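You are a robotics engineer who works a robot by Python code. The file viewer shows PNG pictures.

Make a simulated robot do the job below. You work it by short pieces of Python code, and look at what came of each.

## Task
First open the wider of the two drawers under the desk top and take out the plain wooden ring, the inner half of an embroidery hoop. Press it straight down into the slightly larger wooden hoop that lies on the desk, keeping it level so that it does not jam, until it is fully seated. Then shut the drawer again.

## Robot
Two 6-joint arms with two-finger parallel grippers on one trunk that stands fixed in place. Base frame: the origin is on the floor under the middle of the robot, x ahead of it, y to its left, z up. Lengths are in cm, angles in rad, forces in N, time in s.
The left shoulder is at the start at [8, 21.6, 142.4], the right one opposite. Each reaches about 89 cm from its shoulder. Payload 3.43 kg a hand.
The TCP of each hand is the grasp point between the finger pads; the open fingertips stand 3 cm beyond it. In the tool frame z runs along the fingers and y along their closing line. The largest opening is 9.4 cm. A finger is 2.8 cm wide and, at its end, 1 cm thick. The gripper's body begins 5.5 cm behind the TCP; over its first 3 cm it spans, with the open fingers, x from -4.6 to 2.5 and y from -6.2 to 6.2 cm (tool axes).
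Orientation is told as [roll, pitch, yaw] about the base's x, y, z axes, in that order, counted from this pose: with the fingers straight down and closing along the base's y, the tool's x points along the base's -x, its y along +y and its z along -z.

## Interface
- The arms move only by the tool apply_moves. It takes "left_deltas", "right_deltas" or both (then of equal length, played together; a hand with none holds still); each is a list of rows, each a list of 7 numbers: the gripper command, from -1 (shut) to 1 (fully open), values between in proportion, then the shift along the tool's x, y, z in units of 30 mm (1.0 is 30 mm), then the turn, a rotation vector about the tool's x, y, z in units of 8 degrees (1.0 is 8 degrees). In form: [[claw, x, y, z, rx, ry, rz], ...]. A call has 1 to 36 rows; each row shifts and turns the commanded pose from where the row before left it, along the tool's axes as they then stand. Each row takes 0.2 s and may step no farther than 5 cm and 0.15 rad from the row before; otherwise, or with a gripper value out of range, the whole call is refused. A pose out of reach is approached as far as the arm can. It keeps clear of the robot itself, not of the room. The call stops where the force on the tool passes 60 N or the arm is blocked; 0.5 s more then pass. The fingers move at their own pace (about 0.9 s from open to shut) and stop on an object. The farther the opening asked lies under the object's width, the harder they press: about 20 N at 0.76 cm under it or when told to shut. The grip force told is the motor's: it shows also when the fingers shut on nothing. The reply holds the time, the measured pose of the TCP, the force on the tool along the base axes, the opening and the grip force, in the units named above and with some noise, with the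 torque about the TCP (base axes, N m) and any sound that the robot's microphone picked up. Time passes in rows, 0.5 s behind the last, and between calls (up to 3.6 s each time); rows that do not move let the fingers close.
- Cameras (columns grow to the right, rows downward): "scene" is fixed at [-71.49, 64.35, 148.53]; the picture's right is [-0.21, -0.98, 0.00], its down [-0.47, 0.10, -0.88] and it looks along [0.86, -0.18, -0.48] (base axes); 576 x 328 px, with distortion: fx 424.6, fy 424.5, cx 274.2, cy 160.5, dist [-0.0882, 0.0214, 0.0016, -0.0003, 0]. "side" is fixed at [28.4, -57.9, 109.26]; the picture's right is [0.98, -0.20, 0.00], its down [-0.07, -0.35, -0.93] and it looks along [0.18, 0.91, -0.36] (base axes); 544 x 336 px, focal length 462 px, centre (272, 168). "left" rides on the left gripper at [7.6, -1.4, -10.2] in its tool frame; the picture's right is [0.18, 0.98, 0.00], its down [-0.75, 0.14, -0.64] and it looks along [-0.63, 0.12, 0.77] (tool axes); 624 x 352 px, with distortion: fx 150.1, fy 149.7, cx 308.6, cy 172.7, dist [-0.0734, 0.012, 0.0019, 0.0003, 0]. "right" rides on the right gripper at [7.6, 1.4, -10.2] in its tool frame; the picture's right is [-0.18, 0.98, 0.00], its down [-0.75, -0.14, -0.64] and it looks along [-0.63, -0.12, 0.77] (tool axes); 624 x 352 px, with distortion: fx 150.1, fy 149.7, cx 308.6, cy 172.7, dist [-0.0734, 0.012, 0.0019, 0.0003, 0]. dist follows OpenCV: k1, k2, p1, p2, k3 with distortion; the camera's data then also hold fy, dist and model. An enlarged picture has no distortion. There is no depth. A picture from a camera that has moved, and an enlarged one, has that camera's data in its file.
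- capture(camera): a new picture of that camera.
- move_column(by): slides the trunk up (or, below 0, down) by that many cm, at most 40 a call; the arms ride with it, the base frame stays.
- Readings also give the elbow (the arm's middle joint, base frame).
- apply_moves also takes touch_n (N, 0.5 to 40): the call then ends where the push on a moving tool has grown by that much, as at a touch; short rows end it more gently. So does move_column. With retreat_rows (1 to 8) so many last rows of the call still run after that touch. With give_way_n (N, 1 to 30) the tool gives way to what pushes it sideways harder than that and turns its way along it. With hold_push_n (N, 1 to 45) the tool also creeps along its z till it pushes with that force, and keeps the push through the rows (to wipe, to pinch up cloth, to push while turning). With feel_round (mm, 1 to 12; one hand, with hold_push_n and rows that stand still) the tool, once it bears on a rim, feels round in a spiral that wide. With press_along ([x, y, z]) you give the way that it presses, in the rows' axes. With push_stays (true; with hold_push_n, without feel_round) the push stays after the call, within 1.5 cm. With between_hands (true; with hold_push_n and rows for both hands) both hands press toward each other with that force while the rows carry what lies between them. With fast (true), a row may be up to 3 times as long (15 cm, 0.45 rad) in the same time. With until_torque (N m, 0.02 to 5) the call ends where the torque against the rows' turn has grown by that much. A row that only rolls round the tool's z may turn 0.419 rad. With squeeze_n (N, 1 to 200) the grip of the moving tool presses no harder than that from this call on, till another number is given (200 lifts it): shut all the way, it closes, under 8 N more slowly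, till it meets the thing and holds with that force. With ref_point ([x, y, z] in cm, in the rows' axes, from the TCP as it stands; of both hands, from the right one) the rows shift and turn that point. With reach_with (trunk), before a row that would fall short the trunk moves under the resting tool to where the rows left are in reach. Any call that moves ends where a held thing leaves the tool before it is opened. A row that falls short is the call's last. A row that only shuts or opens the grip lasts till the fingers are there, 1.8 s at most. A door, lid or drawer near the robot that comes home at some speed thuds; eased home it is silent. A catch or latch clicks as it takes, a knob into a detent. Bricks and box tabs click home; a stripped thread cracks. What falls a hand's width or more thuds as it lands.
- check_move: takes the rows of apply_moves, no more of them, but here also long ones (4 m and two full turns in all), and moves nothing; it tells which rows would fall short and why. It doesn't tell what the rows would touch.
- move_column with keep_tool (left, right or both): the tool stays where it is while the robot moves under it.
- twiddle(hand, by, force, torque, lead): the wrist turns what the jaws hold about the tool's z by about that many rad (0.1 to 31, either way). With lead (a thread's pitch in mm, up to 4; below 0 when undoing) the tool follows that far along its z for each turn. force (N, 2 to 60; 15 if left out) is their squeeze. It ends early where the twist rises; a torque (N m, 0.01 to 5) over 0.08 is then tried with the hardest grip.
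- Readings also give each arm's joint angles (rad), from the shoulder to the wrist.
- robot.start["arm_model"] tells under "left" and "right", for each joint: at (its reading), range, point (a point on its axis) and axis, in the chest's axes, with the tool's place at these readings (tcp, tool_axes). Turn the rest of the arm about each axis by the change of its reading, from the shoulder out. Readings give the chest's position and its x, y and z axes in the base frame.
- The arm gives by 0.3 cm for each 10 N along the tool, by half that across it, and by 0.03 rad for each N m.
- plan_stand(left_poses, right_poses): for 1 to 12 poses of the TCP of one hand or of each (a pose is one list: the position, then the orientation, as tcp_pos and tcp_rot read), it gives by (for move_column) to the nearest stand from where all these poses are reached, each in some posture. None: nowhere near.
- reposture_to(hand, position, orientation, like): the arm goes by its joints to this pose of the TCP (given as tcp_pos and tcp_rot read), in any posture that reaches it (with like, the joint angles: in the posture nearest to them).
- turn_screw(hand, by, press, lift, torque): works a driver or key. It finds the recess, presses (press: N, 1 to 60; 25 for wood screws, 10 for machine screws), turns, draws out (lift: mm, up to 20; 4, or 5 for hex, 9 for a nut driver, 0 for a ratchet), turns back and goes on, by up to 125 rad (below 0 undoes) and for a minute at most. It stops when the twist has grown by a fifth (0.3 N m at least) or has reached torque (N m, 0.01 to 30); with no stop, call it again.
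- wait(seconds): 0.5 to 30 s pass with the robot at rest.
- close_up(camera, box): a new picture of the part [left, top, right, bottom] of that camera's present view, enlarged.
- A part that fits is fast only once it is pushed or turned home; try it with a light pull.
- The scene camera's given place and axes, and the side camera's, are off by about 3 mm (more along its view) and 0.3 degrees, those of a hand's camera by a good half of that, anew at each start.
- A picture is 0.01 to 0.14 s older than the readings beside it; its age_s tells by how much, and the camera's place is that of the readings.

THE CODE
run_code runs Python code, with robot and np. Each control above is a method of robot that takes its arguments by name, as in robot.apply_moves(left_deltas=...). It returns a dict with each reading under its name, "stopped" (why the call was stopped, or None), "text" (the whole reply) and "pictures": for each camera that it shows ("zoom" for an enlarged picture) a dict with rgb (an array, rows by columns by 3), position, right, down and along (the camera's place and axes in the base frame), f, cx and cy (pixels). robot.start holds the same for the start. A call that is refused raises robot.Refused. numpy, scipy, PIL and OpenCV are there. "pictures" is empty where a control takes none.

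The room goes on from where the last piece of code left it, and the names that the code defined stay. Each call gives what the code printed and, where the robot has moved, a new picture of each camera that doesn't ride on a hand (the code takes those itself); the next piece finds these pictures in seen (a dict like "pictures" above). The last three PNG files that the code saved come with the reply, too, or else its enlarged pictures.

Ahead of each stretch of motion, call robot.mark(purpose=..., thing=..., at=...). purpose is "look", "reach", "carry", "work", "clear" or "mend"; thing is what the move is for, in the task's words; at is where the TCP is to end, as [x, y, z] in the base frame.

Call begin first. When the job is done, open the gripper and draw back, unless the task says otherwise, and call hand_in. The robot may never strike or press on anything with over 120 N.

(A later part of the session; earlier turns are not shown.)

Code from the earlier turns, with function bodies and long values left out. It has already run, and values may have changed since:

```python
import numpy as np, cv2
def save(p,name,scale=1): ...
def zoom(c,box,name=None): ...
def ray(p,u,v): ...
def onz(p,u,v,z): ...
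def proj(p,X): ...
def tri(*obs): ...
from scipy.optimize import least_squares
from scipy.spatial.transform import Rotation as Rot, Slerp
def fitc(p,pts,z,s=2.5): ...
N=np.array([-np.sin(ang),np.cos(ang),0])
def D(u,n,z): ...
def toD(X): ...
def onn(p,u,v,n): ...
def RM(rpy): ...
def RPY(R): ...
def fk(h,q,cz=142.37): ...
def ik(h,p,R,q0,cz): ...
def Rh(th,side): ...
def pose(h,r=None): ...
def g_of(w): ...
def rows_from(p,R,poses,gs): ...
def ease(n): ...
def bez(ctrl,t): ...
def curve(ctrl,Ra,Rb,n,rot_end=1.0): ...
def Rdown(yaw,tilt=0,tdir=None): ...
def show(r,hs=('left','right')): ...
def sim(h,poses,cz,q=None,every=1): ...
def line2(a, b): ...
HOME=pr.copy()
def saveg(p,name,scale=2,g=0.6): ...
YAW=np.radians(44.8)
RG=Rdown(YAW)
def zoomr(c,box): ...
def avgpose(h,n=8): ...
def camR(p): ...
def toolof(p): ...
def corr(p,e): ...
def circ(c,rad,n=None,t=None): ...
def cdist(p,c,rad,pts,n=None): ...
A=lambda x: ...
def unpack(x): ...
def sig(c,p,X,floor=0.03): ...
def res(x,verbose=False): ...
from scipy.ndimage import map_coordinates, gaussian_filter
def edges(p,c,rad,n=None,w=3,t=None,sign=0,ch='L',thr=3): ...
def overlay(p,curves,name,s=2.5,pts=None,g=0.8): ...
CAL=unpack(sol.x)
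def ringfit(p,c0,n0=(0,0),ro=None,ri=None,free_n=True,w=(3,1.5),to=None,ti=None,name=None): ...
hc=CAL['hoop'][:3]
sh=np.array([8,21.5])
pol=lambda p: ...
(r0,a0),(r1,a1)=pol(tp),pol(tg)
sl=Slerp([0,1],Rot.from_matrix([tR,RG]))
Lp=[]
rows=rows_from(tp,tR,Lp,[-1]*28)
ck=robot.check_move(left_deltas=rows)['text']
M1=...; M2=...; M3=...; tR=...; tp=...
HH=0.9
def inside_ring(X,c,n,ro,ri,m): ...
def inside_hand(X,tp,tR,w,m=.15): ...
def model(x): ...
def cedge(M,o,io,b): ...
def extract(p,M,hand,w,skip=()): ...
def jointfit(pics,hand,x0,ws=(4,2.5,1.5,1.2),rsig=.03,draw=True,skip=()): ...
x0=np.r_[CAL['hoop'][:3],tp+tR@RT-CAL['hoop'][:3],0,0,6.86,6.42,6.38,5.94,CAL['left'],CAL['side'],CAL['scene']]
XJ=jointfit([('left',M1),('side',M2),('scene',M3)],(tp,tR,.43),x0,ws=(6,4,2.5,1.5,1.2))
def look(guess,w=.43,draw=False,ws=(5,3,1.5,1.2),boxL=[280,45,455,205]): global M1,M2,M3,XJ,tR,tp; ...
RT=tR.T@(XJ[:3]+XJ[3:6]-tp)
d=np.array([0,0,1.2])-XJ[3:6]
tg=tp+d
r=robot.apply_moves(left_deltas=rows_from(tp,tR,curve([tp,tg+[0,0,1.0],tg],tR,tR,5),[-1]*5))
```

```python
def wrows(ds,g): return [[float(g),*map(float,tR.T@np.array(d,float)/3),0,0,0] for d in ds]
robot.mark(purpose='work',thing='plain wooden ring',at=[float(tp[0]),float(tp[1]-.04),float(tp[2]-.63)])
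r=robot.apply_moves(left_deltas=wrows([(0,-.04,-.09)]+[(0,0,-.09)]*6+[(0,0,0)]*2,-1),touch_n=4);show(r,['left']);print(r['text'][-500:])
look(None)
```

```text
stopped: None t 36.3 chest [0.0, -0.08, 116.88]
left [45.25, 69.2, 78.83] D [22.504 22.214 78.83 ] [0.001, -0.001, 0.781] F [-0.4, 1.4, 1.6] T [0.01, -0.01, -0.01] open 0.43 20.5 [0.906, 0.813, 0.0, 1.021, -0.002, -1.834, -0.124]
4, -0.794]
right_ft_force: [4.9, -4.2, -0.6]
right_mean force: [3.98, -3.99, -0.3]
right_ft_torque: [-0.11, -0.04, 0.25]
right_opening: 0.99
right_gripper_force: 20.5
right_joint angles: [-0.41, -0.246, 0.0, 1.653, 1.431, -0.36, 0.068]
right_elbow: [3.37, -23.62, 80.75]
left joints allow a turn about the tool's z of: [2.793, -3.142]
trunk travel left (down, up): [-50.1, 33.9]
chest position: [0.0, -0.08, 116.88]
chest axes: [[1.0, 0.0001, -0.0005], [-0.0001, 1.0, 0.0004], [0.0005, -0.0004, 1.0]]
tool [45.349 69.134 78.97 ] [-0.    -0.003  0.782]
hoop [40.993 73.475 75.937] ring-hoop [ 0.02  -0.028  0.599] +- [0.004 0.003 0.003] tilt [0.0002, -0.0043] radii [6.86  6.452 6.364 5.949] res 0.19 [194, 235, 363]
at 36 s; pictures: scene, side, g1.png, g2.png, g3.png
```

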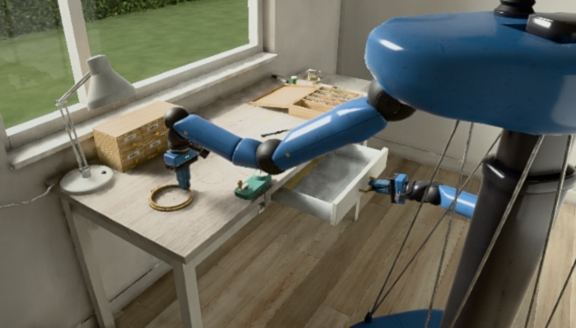

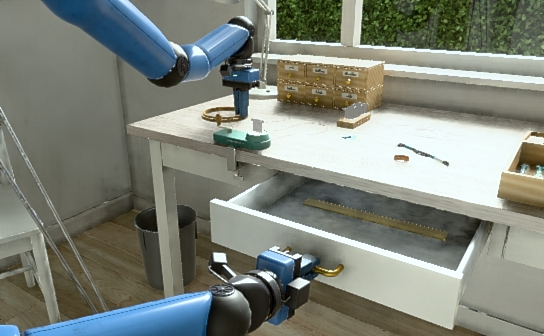

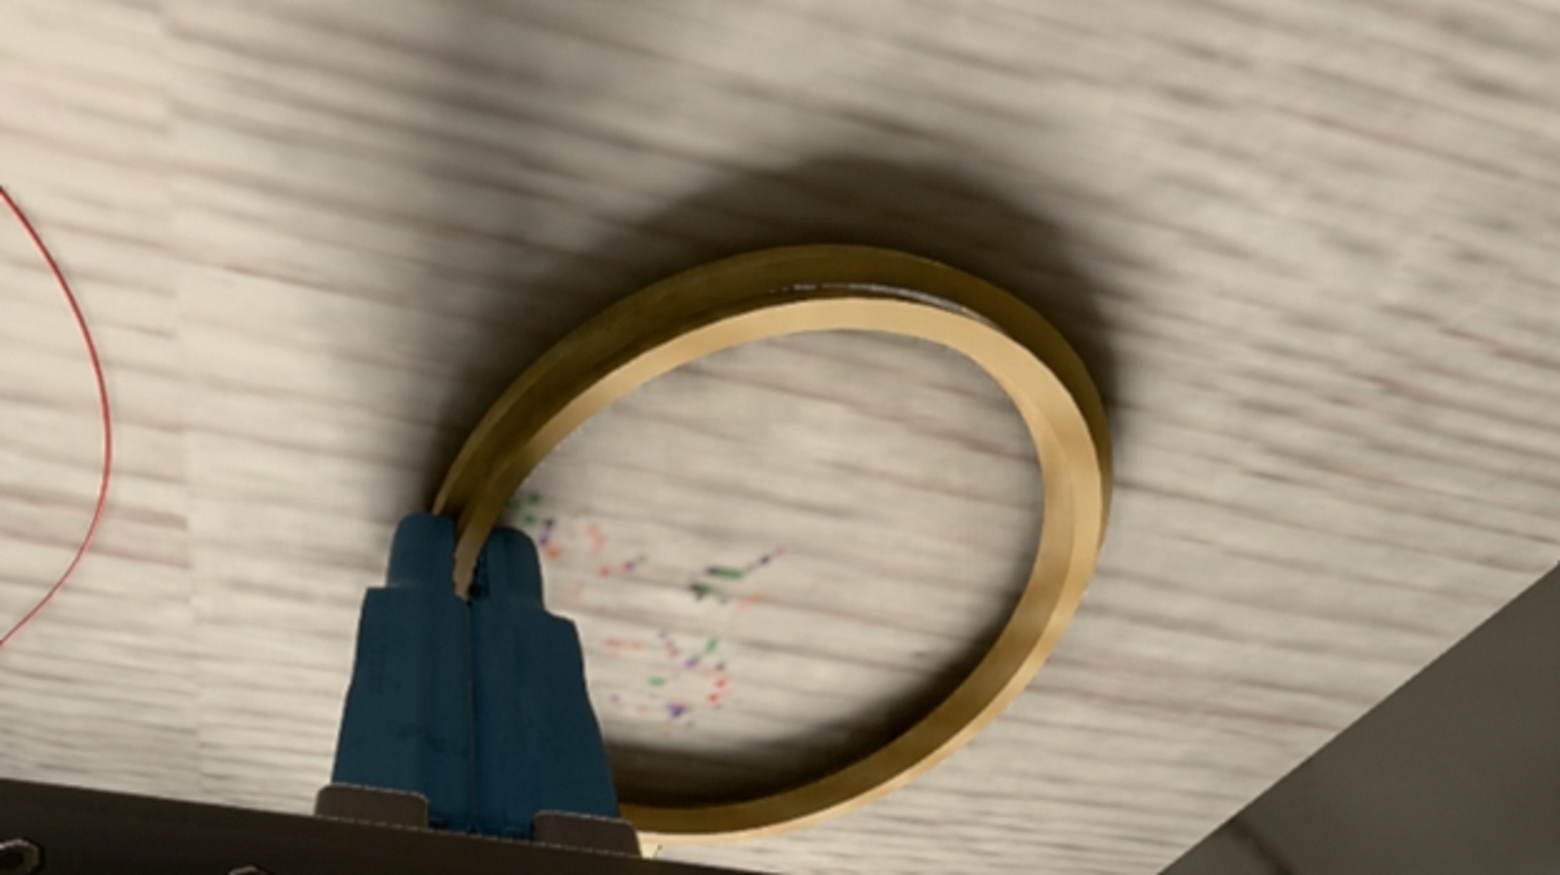

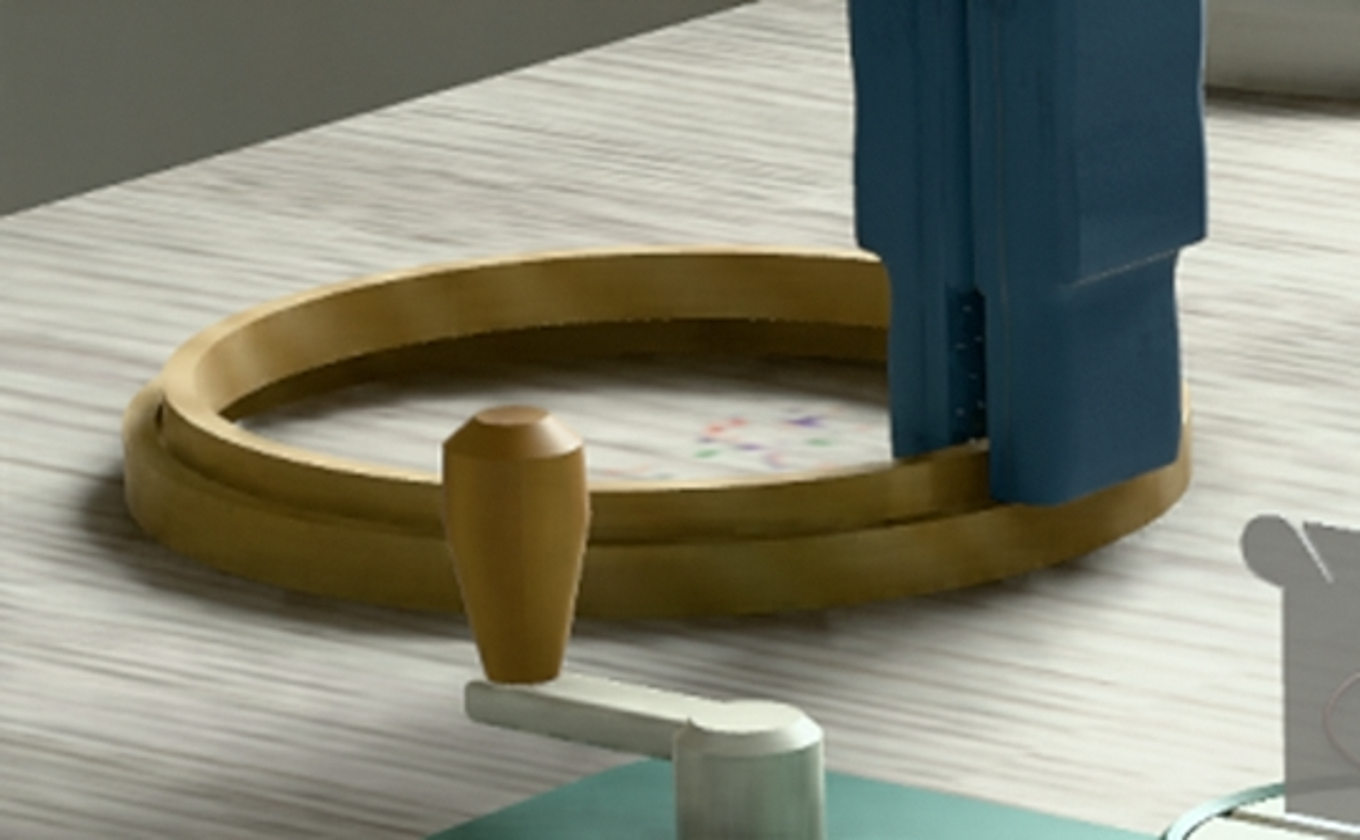

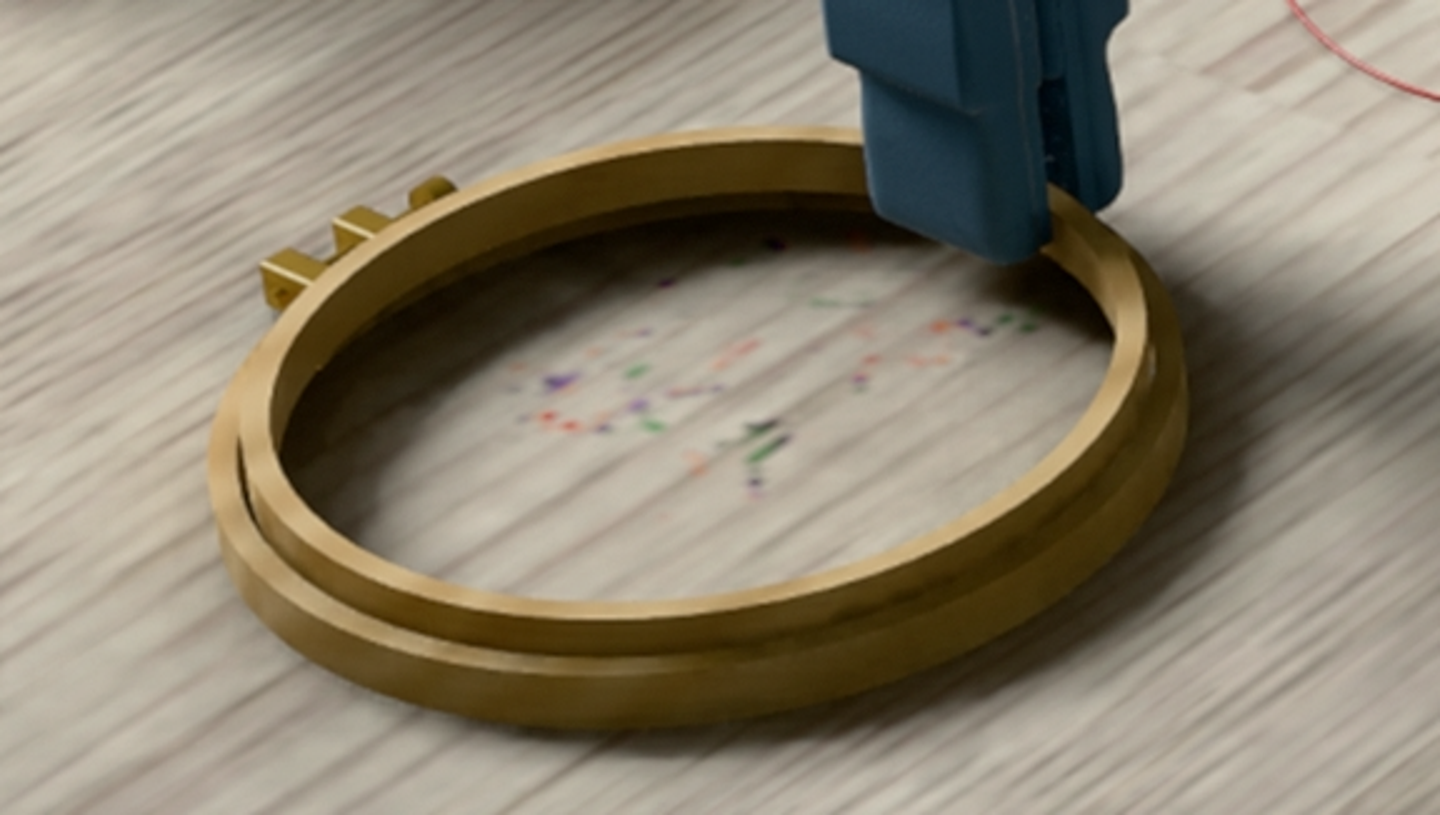

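```python
print(r.get('left_mean force'))
robot.mark(purpose='work',thing='plain wooden ring',at=[float(x) for x in tp])
r=robot.apply_moves(left_deltas=wrows([(0,0,0)],g_of(1.4)));show(r,['left']);print([l for l in r['text'].split('\n') if 'sound' in l or 'heard' in l])
M1=zoomr('left',[280,45,455,205]);M2=zoomr('side',[196,96,256,132]);M3=zoomr('scene',[142,178,202,216])
for p,n in [(M1,'g1'),(M2,'g2'),(M3,'g3')]: saveg(p,n+'.png',2.5,.9)
```

```text
[-0.36, 1.19, 2.98]
stopped: None t 37.1 chest [-0.01, -0.09, 116.88]
left [45.27, 69.19, 78.83] D [22.526 22.221 78.83 ] [0.004, 0.0, 0.784] F [-1.4, 0.0, 3.5] T [0.05, 0.03, 0.0] open 1.43 0.0 [0.906, 0.813, 0.0, 1.021, -0.002, -1.833, -0.124]
[]
at 37 s; pictures: scene, side, g1.png, g2.png, g3.png
```

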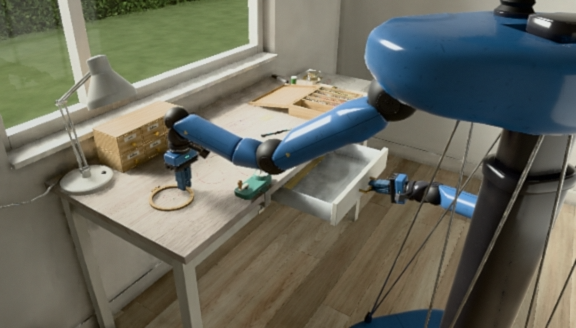

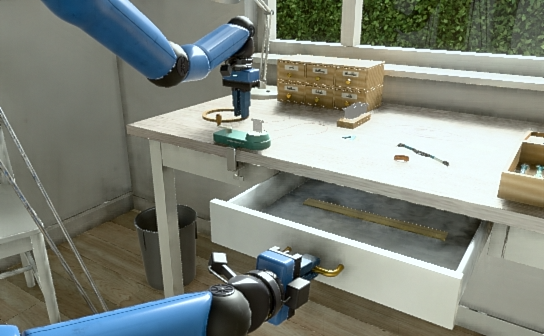

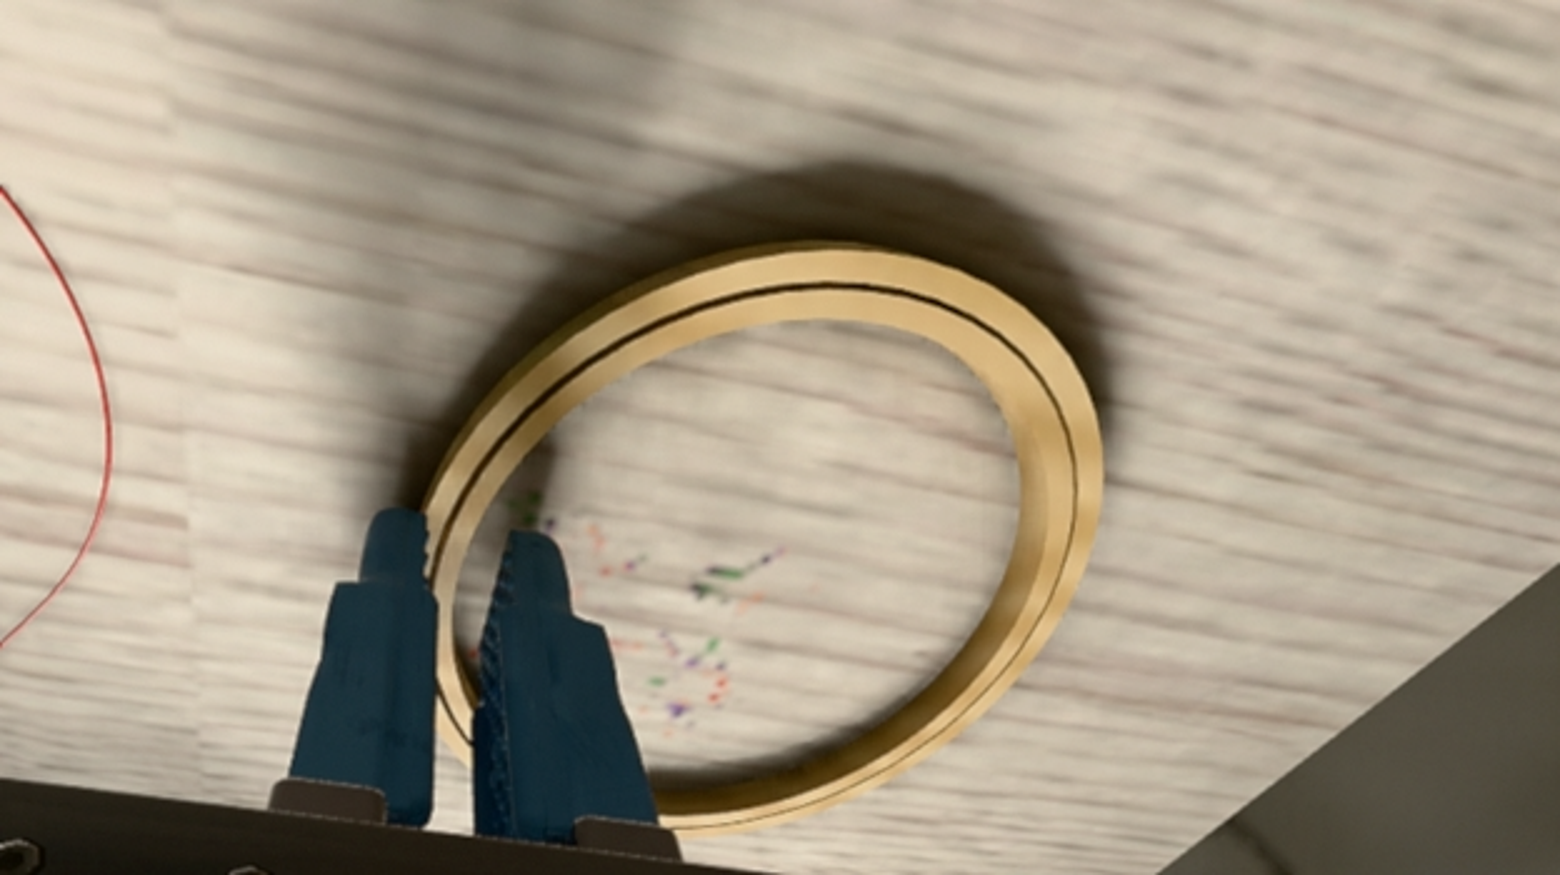

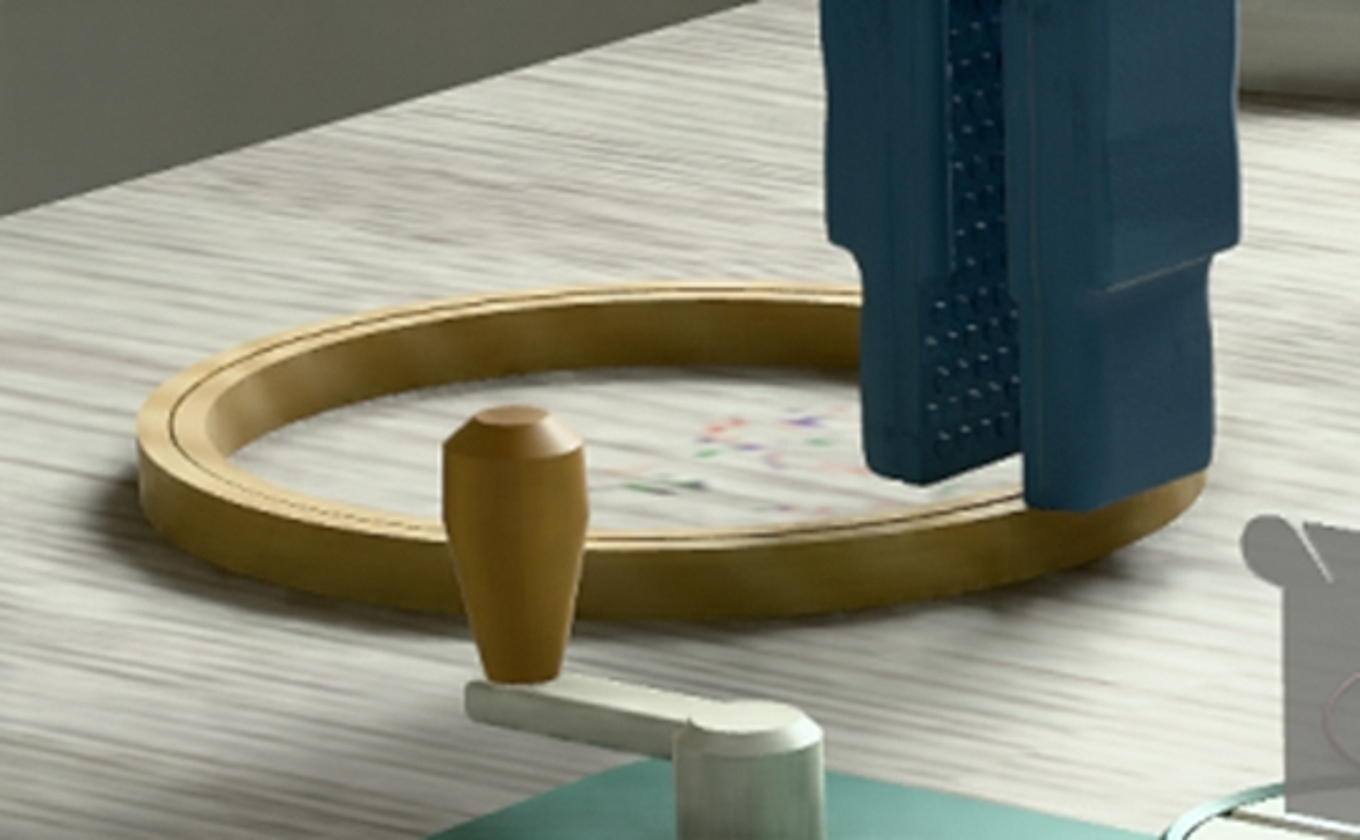

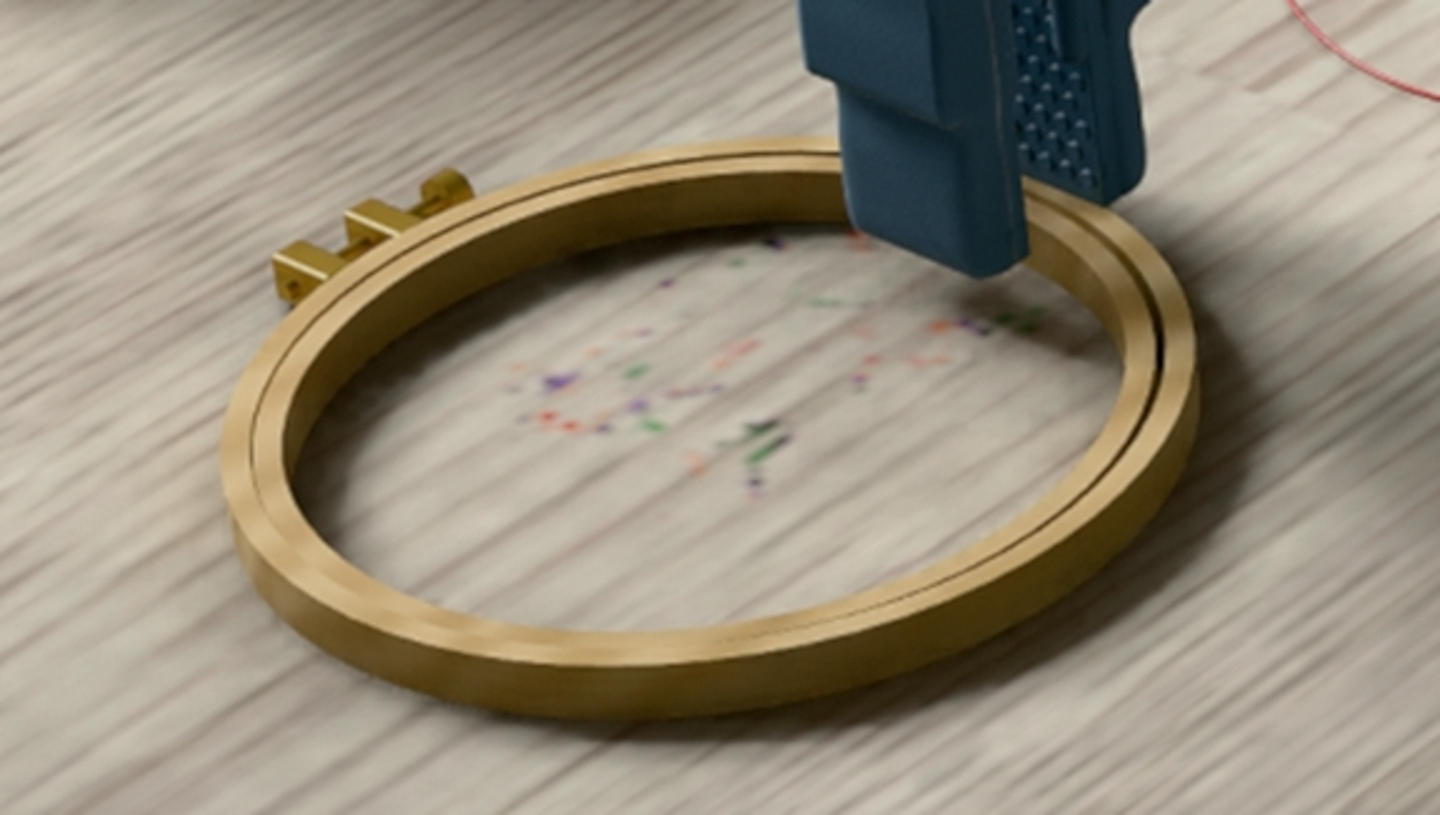

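```python
XJ[:3]+=[.17,-.17,0];look([-.07,.05,0],w=1.43,ws=(3,2,1.5,1.2))
rc=XJ[:3]+XJ[3:6];ZT=tp[2]
tg=rc+1.55*RG[:,0];tg[2]=ZT+0.45
Lp=curve([tp,tp+[0,0,1.8],tg+[0,0,1.2],tg],tR,RG,9)
robot.mark(purpose='reach',thing='plain wooden ring',at=[float(x) for x in tg])
r=robot.apply_moves(left_deltas=rows_from(tp,tR,Lp,[g_of(w) for w in (1.4,1.4,3,5,7,9.4,9.4,9.4,9.4)]));show(r,['left'])
look(XJ[3:6],w=9.4,ws=(5,3,1.5,1.2),boxL=[235,65,385,200]);print('ring in tool',tR.T@(XJ[:3]+XJ[3:6]-tp))
```

```text
tool [45.372 69.125 78.973] [ 0.001 -0.003  0.782]
hoop [41.167 73.293 75.963] ring-hoop [-0.036  0.063 -0.022] +- [0.004 0.003 0.003] tilt [-0.0028, -0.0016] radii [6.862 6.45  6.365 5.949] res 0.2 [267, 197, 336]
stopped: None t 39.2 chest [0.02, -0.07, 116.87]
left [40.0, 72.54, 79.15] D [16.435 20.842 79.15 ] [-0.003, 0.008, 0.783] F [-0.1, 0.1, 0.0] T [0.02, -0.01, 0.02] open 9.41 0.0 [1.011, 0.806, 0.0, 1.042, 0.0, -1.855, -0.229]
tool [40.085 72.403 79.186] [-0.002  0.007  0.781]
hoop [41.231 73.29  75.959] ring-hoop [-0.04   0.067 -0.002] +- [0.003 0.003 0.003] tilt [-0.0013, 0.0001] radii [6.862 6.448 6.366 5.95 ] res 0.21 [189, 239, 256]
ring in tool [-1.479 -0.096  3.22 ]
at 39 s; pictures: scene, side, g1.png, g2.png, g3.png
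```

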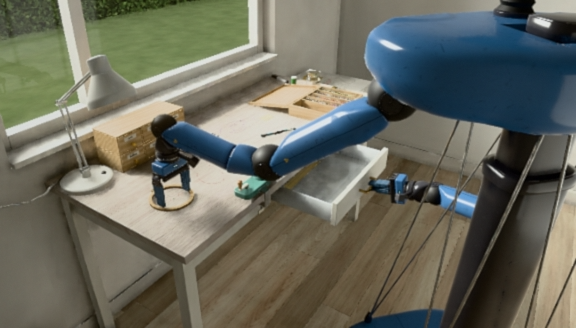

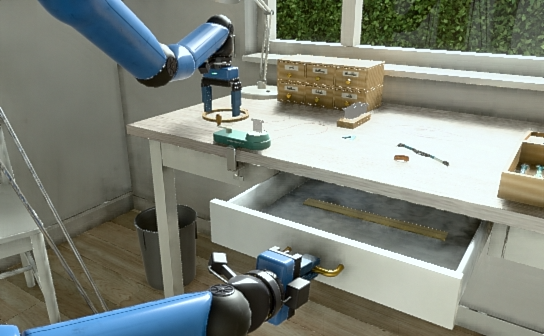

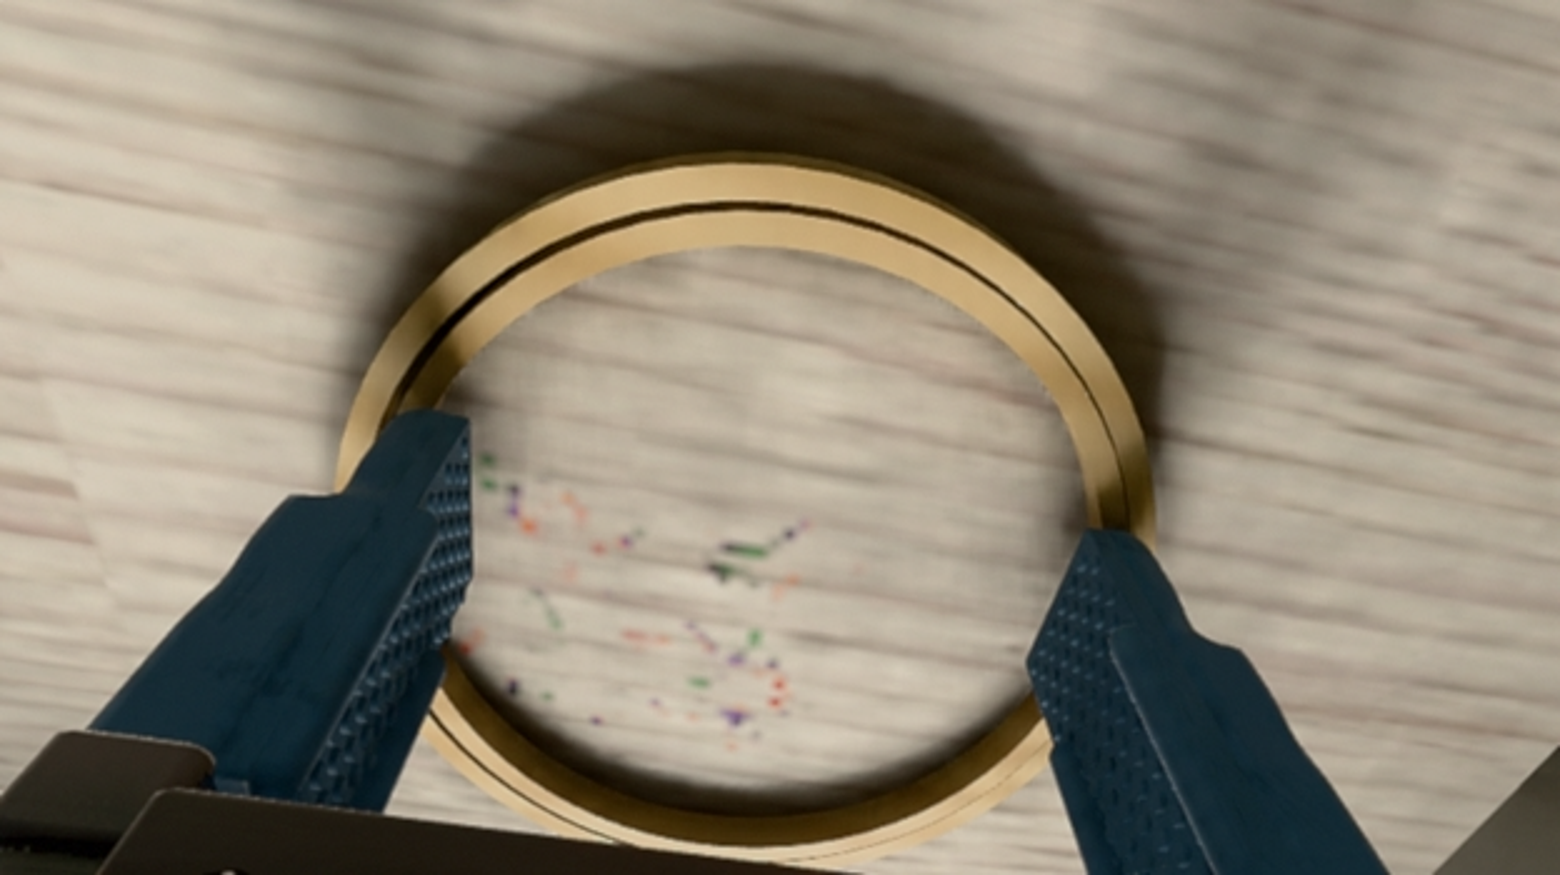

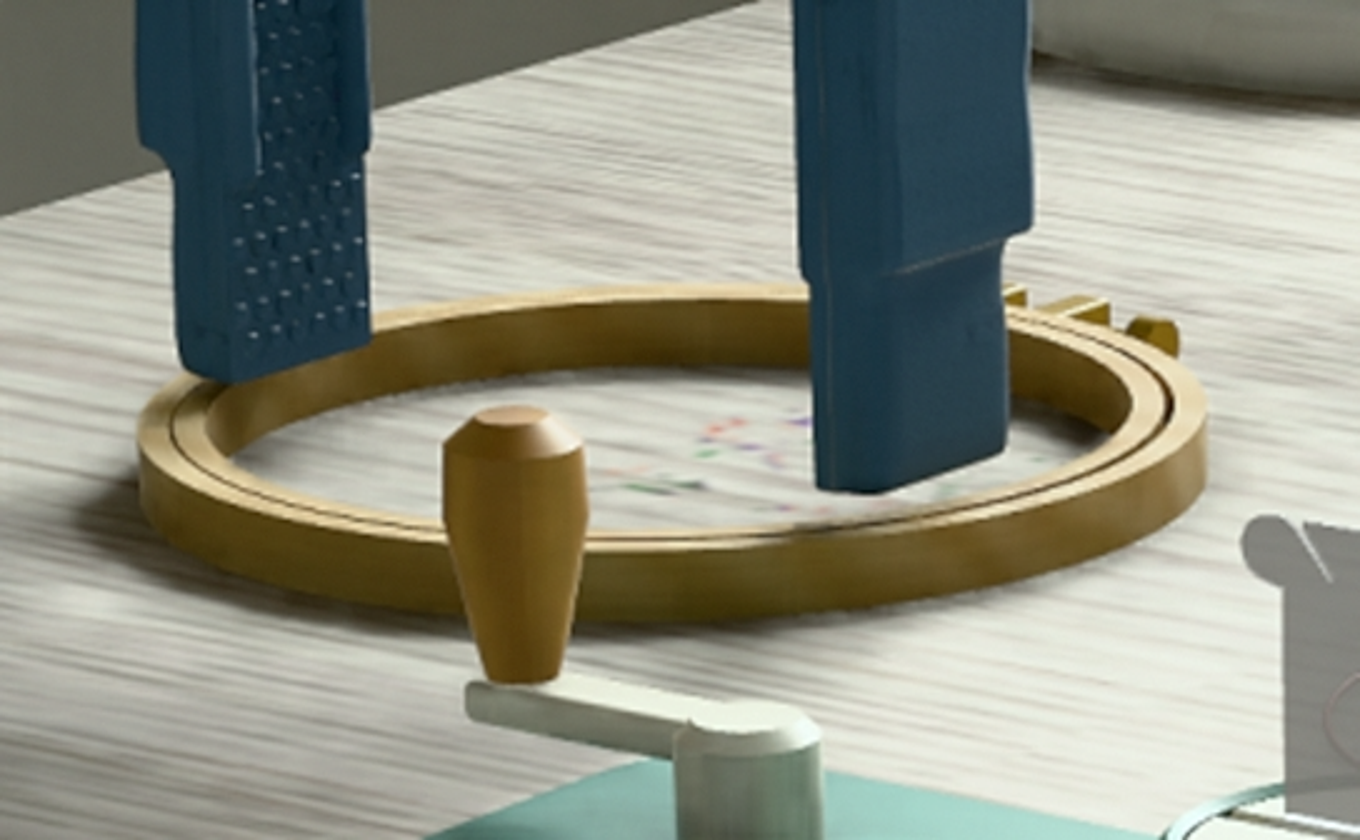

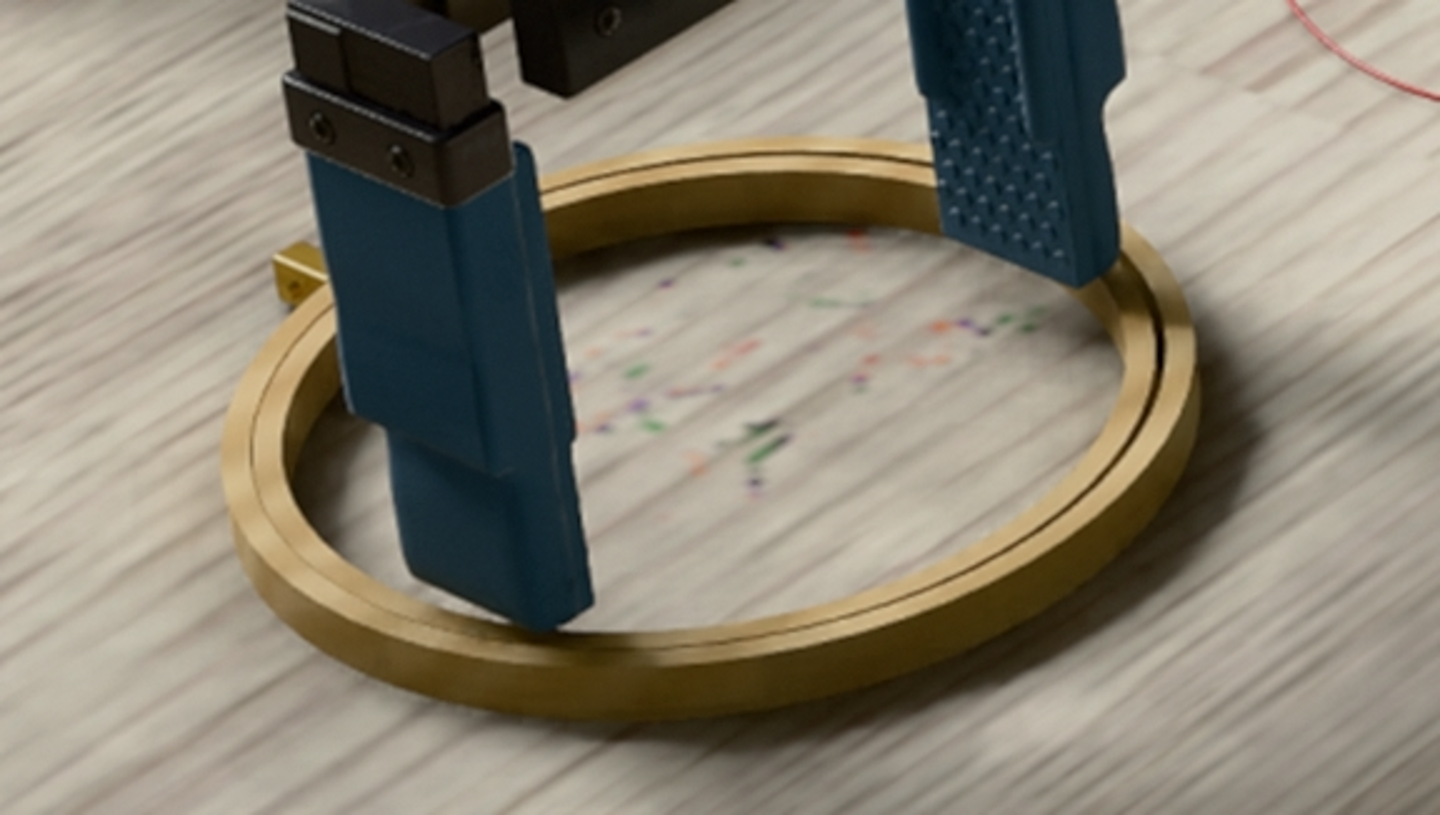

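```python
robot.mark(purpose='work',thing='plain wooden ring',at=[float(tp[0]-.1),float(tp[1]-.2),78.85])
rows=[[1,.22/3,-.09/3,.1/3,0,0,0]]+[[1,0,0,.1/3,0,0,0]]*9
r=robot.apply_moves(left_deltas=rows,touch_n=4);show(r,['left'])
r=robot.apply_moves(left_deltas=[[1,0,0,0,0,0,0]]*6,hold_push_n=15);show(r,['left']);print(r['text'])
look(XJ[3:6],w=9.4,ws=(5,3,1.5,1.2),boxL=[235,65,385,200]);print('ring in tool',tR.T@(XJ[:3]+XJ[3:6]-tp))
```

```text
stopped: stopped in row 7 (left hand): the force on the tool changed by as much as was asked; the commanded pose now lies on the row's line, as far along as the tool got t 41.0 chest [-0.03, -0.1, 116.82]
left [39.93, 72.11, 78.99] D [16.691 20.49  78.99 ] [-0.001, 0.006, 0.783] F [0.3, -0.3, 1.8] T [0.0, 0.0, 0.01] open 9.37 0.3 [1.007, 0.794, 0.0, 1.056, -0.002, -1.859, -0.225]
stopped: None t 42.5 chest [-0.04, -0.18, 116.94]
left [39.9, 72.06, 78.97] D [16.705 20.433 78.97 ] [-0.001, 0.006, 0.783] F [-1.3, -0.1, 15.0] T [-0.15, 0.11, -0.02] open 9.38 0.1 [1.007, 0.796, 0.0, 1.047, -0.002, -1.852, -0.227]
time_s: 42.5
left_tcp_pos: [39.9, 72.06, 78.97]
left_tcp_rot: [-0.001, 0.006, 0.783]
left_ft_force: [-1.3, -0.1, 15.0]
left_mean force: [-0.66, -0.37, 12.59]
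left_ft_torque: [-0.15, 0.11, -0.02]
left_opening: 9.38
left_gripper_force: 0.1
left_joint angles: [1.007, 0.796, 0.0, 1.047, -0.002, -1.852, -0.227]
left_elbow: [23.29, 45.76, 94.13]
right_tcp_pos: [45.68, 2.59, 67.88]
right_tcp_rot: [1.37, -0.006, -0.794]
right_ft_force: [1.2, 3.1, -0.8]
right_mean force: [0.98, 2.23, 0.24]
right_ft_torque: [-0.08, 0.07, -0.03]
right_opening: 0.98
right_gripper_force: 19.6
right_joint angles: [-0.412, -0.244, 0.0, 1.648, 1.436, -0.36, 0.061]
right_elbow: [3.37, -23.69, 81.29]
left joints allow a turn about the tool's z of: [2.793, -3.142]
trunk travel left (down, up): [-50.1, 33.9]
chest position: [-0.04, -0.18, 116.94]
chest axes: [[1.0, 0.0001, 0.0009], [-0.0001, 1.0, 0.0016], [-0.0009, -0.0016, 1.0]]
tool [39.813 72.088 78.937] [-0.002  0.007  0.78 ]
hoop [41.047 73.313 75.933] ring-hoop [-0.052  0.029 -0.002] +- [0.003 0.003 0.003] tilt [-0.0012, 0.0002] radii [6.862 6.448 6.366 5.95 ] res 0.2 [144, 235, 243]
ring in tool [-1.742  0.065  2.994]
at 42 s; pictures: scene, side, g1.png, g2.png, g3.png
```

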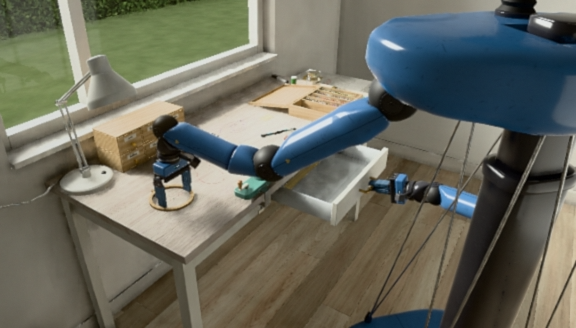

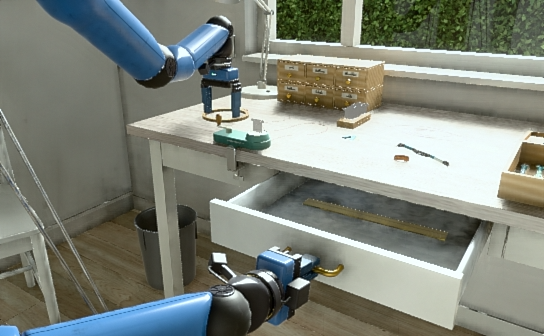

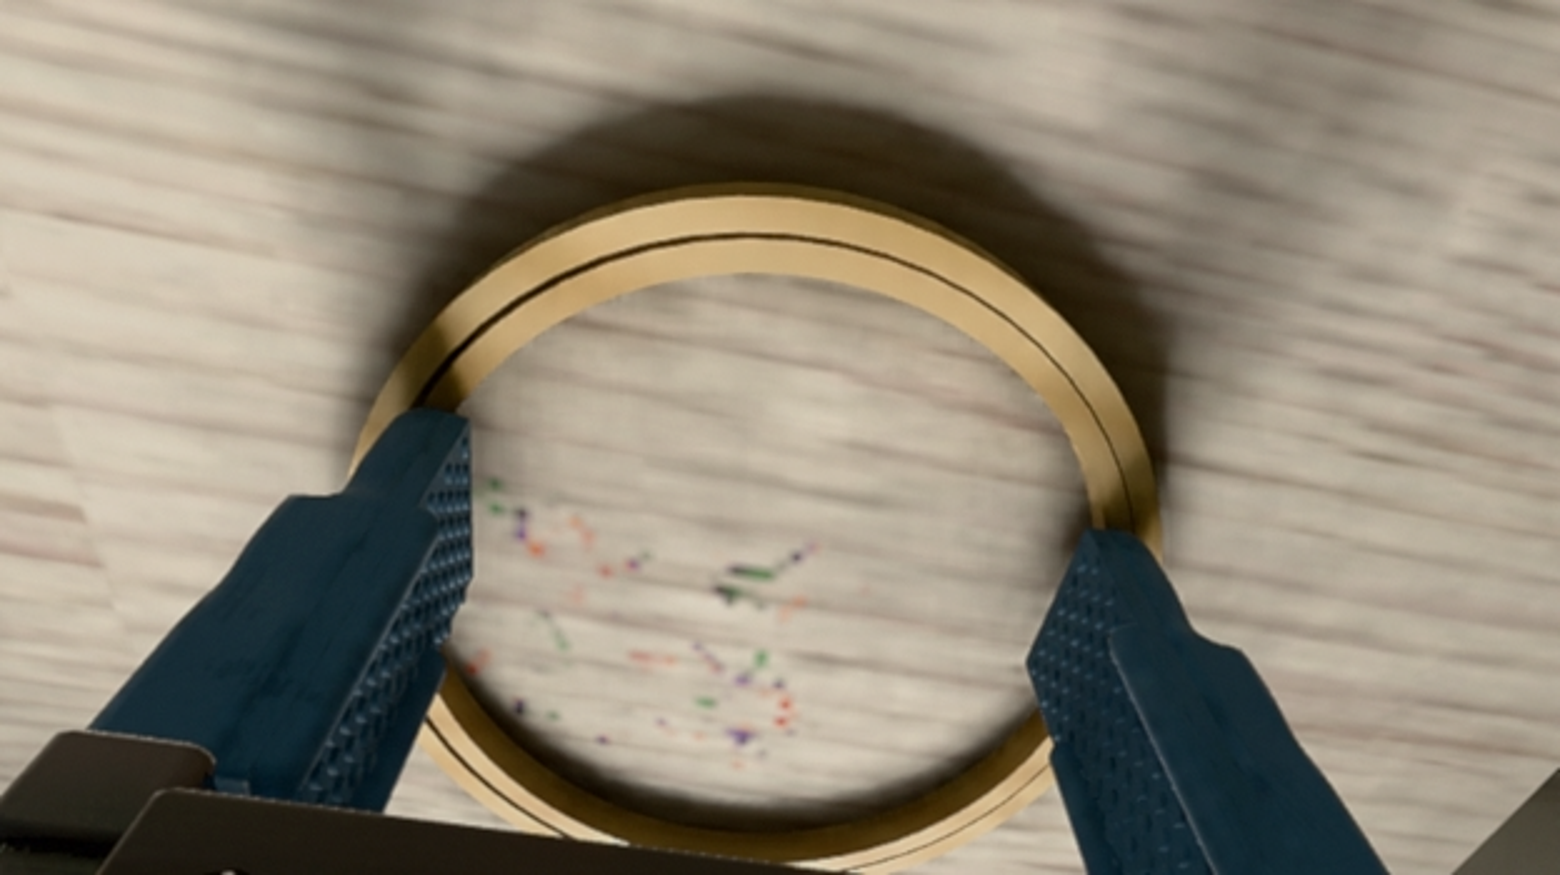

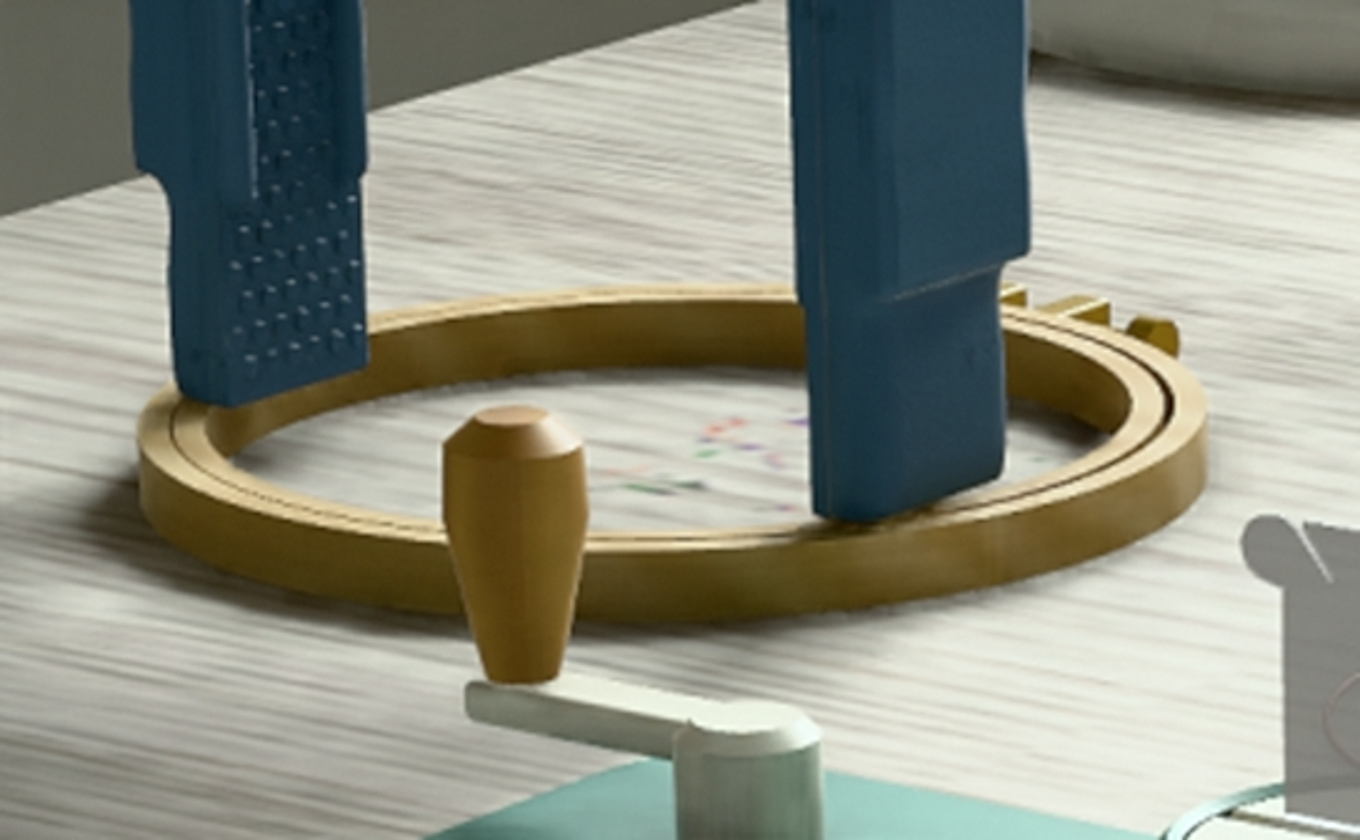

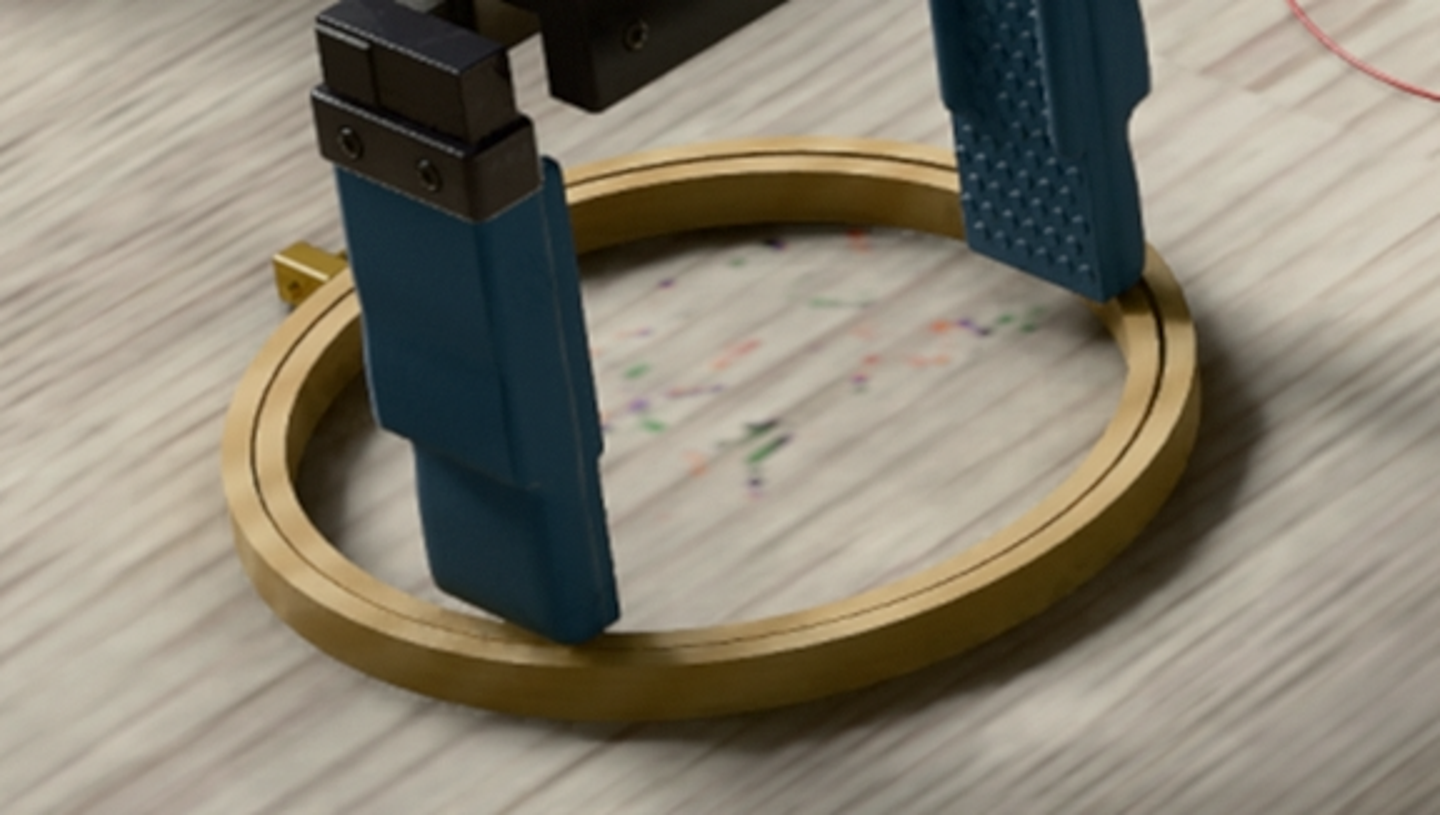

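```python
tg=tp+np.array([-.5,-.9,11]);Rt=Rdown(YAW,0.3,1.0)
Lp=curve([tp,tp+[0,0,5],tg],tR,tR,8);sl=Slerp([0,1],Rot.from_matrix([tR,Rt]))
Lp=[(p,sl(float(np.clip((p[2]-tp[2]-1)/10,0,1))).as_matrix()) for p,_ in Lp]
rows=rows_from(tp,tR,Lp,[1]*8);ck=robot.check_move(left_deltas=rows)['text'];print(ck);assert 'every row' in ck
robot.mark(purpose='clear',thing='plain wooden ring',at=[float(x) for x in tg])
r=robot.apply_moves(left_deltas=rows);show(r)
pr,Rr=pose('right');dist=(HOME-pr)@N;print(dist)
robot.mark(purpose='work',thing='the wider drawer',at=[float(x) for x in HOME])
r=robot.apply_moves(right_deltas=rows_from(pr,Rr,curve([pr,pr+N*(dist-1.2)],Rr,Rr,20),[-1]*20),give_way_n=6);show(r,['right'])
if r['stopped'] is None:
    pr,Rr=pose('right');d=Rr.T@N*0.25/3
    r=robot.apply_moves(right_deltas=[[-1,*map(float,d),0,0,0]]*9,touch_n=8);show(r,['right']);print(r['text'][-400:])
Y1=zoom('side',[470,205,544,265]);save(Y1,'z9.png',2)
Y2=zoom('scene',[285,140,350,180]);save(Y2,'z5.png',2)
```

```text
every row is in reach
stopped: None t 44.6 chest [0.0, -0.01, 116.91]
left [39.23, 71.13, 89.1] D [16.893 19.302 89.1  ] [0.068, -0.293, 0.772] F [0.1, -0.6, 0.1] T [0.0, 0.0, 0.02] open 9.38 0.0 [1.007, 0.684, 0.0, 1.583, 0.0, -1.967, -0.225]
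right [45.68, 2.6, 67.88] D [ 70.065 -24.41   67.88 ] [1.368, -0.006, -0.794] F [0.4, -1.4, 0.0] T [-0.05, 0.02, 0.36] open 0.99 20.3 [-0.408, -0.246, 0.0, 1.653, 1.435, -0.361, 0.063]
25.059909113044966
stopped: None t 49.0 chest [-0.03, -0.0, 116.91]
right [62.64, 19.55, 67.77] D [69.988 -0.432 67.77 ] [1.37, -0.007, -0.804] F [-4.6, 1.1, -0.4] T [0.02, 0.06, 0.3] open 0.99 20.0 [-0.595, 0.476, 0.0, 0.742, 2.295, -0.223, -0.777]
stopped: stopped in row 8 (right hand): the force on the tool changed by as much as was asked; the commanded pose now lies on the row's line, as far along as the tool got t 51.2 chest [-0.04, -0.08, 116.89]
right [63.46, 20.38, 67.88] D [69.977  0.735 67.88 ] [1.37, -0.007, -0.804] F [-5.2, -3.2, 1.0] T [0.04, 0.01, 0.27] open 0.98 20.1 [-0.6, 0.546, 0.0, 0.618, 2.461, -0.258, -0.946]
]
right joints allow a turn about the tool's z of: [3.84, -2.094]
trunk travel left (down, up): [-50.1, 33.9]
chest position: [-0.04, -0.08, 116.89]
chest axes: [[1.0, 0.0, 0.0007], [0.0, 1.0, 0.0003], [-0.0007, -0.0003, 1.0]]
heard: thud
stopped in row 8 (right hand): the force on the tool changed by as much as was asked; the commanded pose now lies on the row's line, as far along as the tool got
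at 51 s; pictures: scene, side, z9.png, z5.png
```

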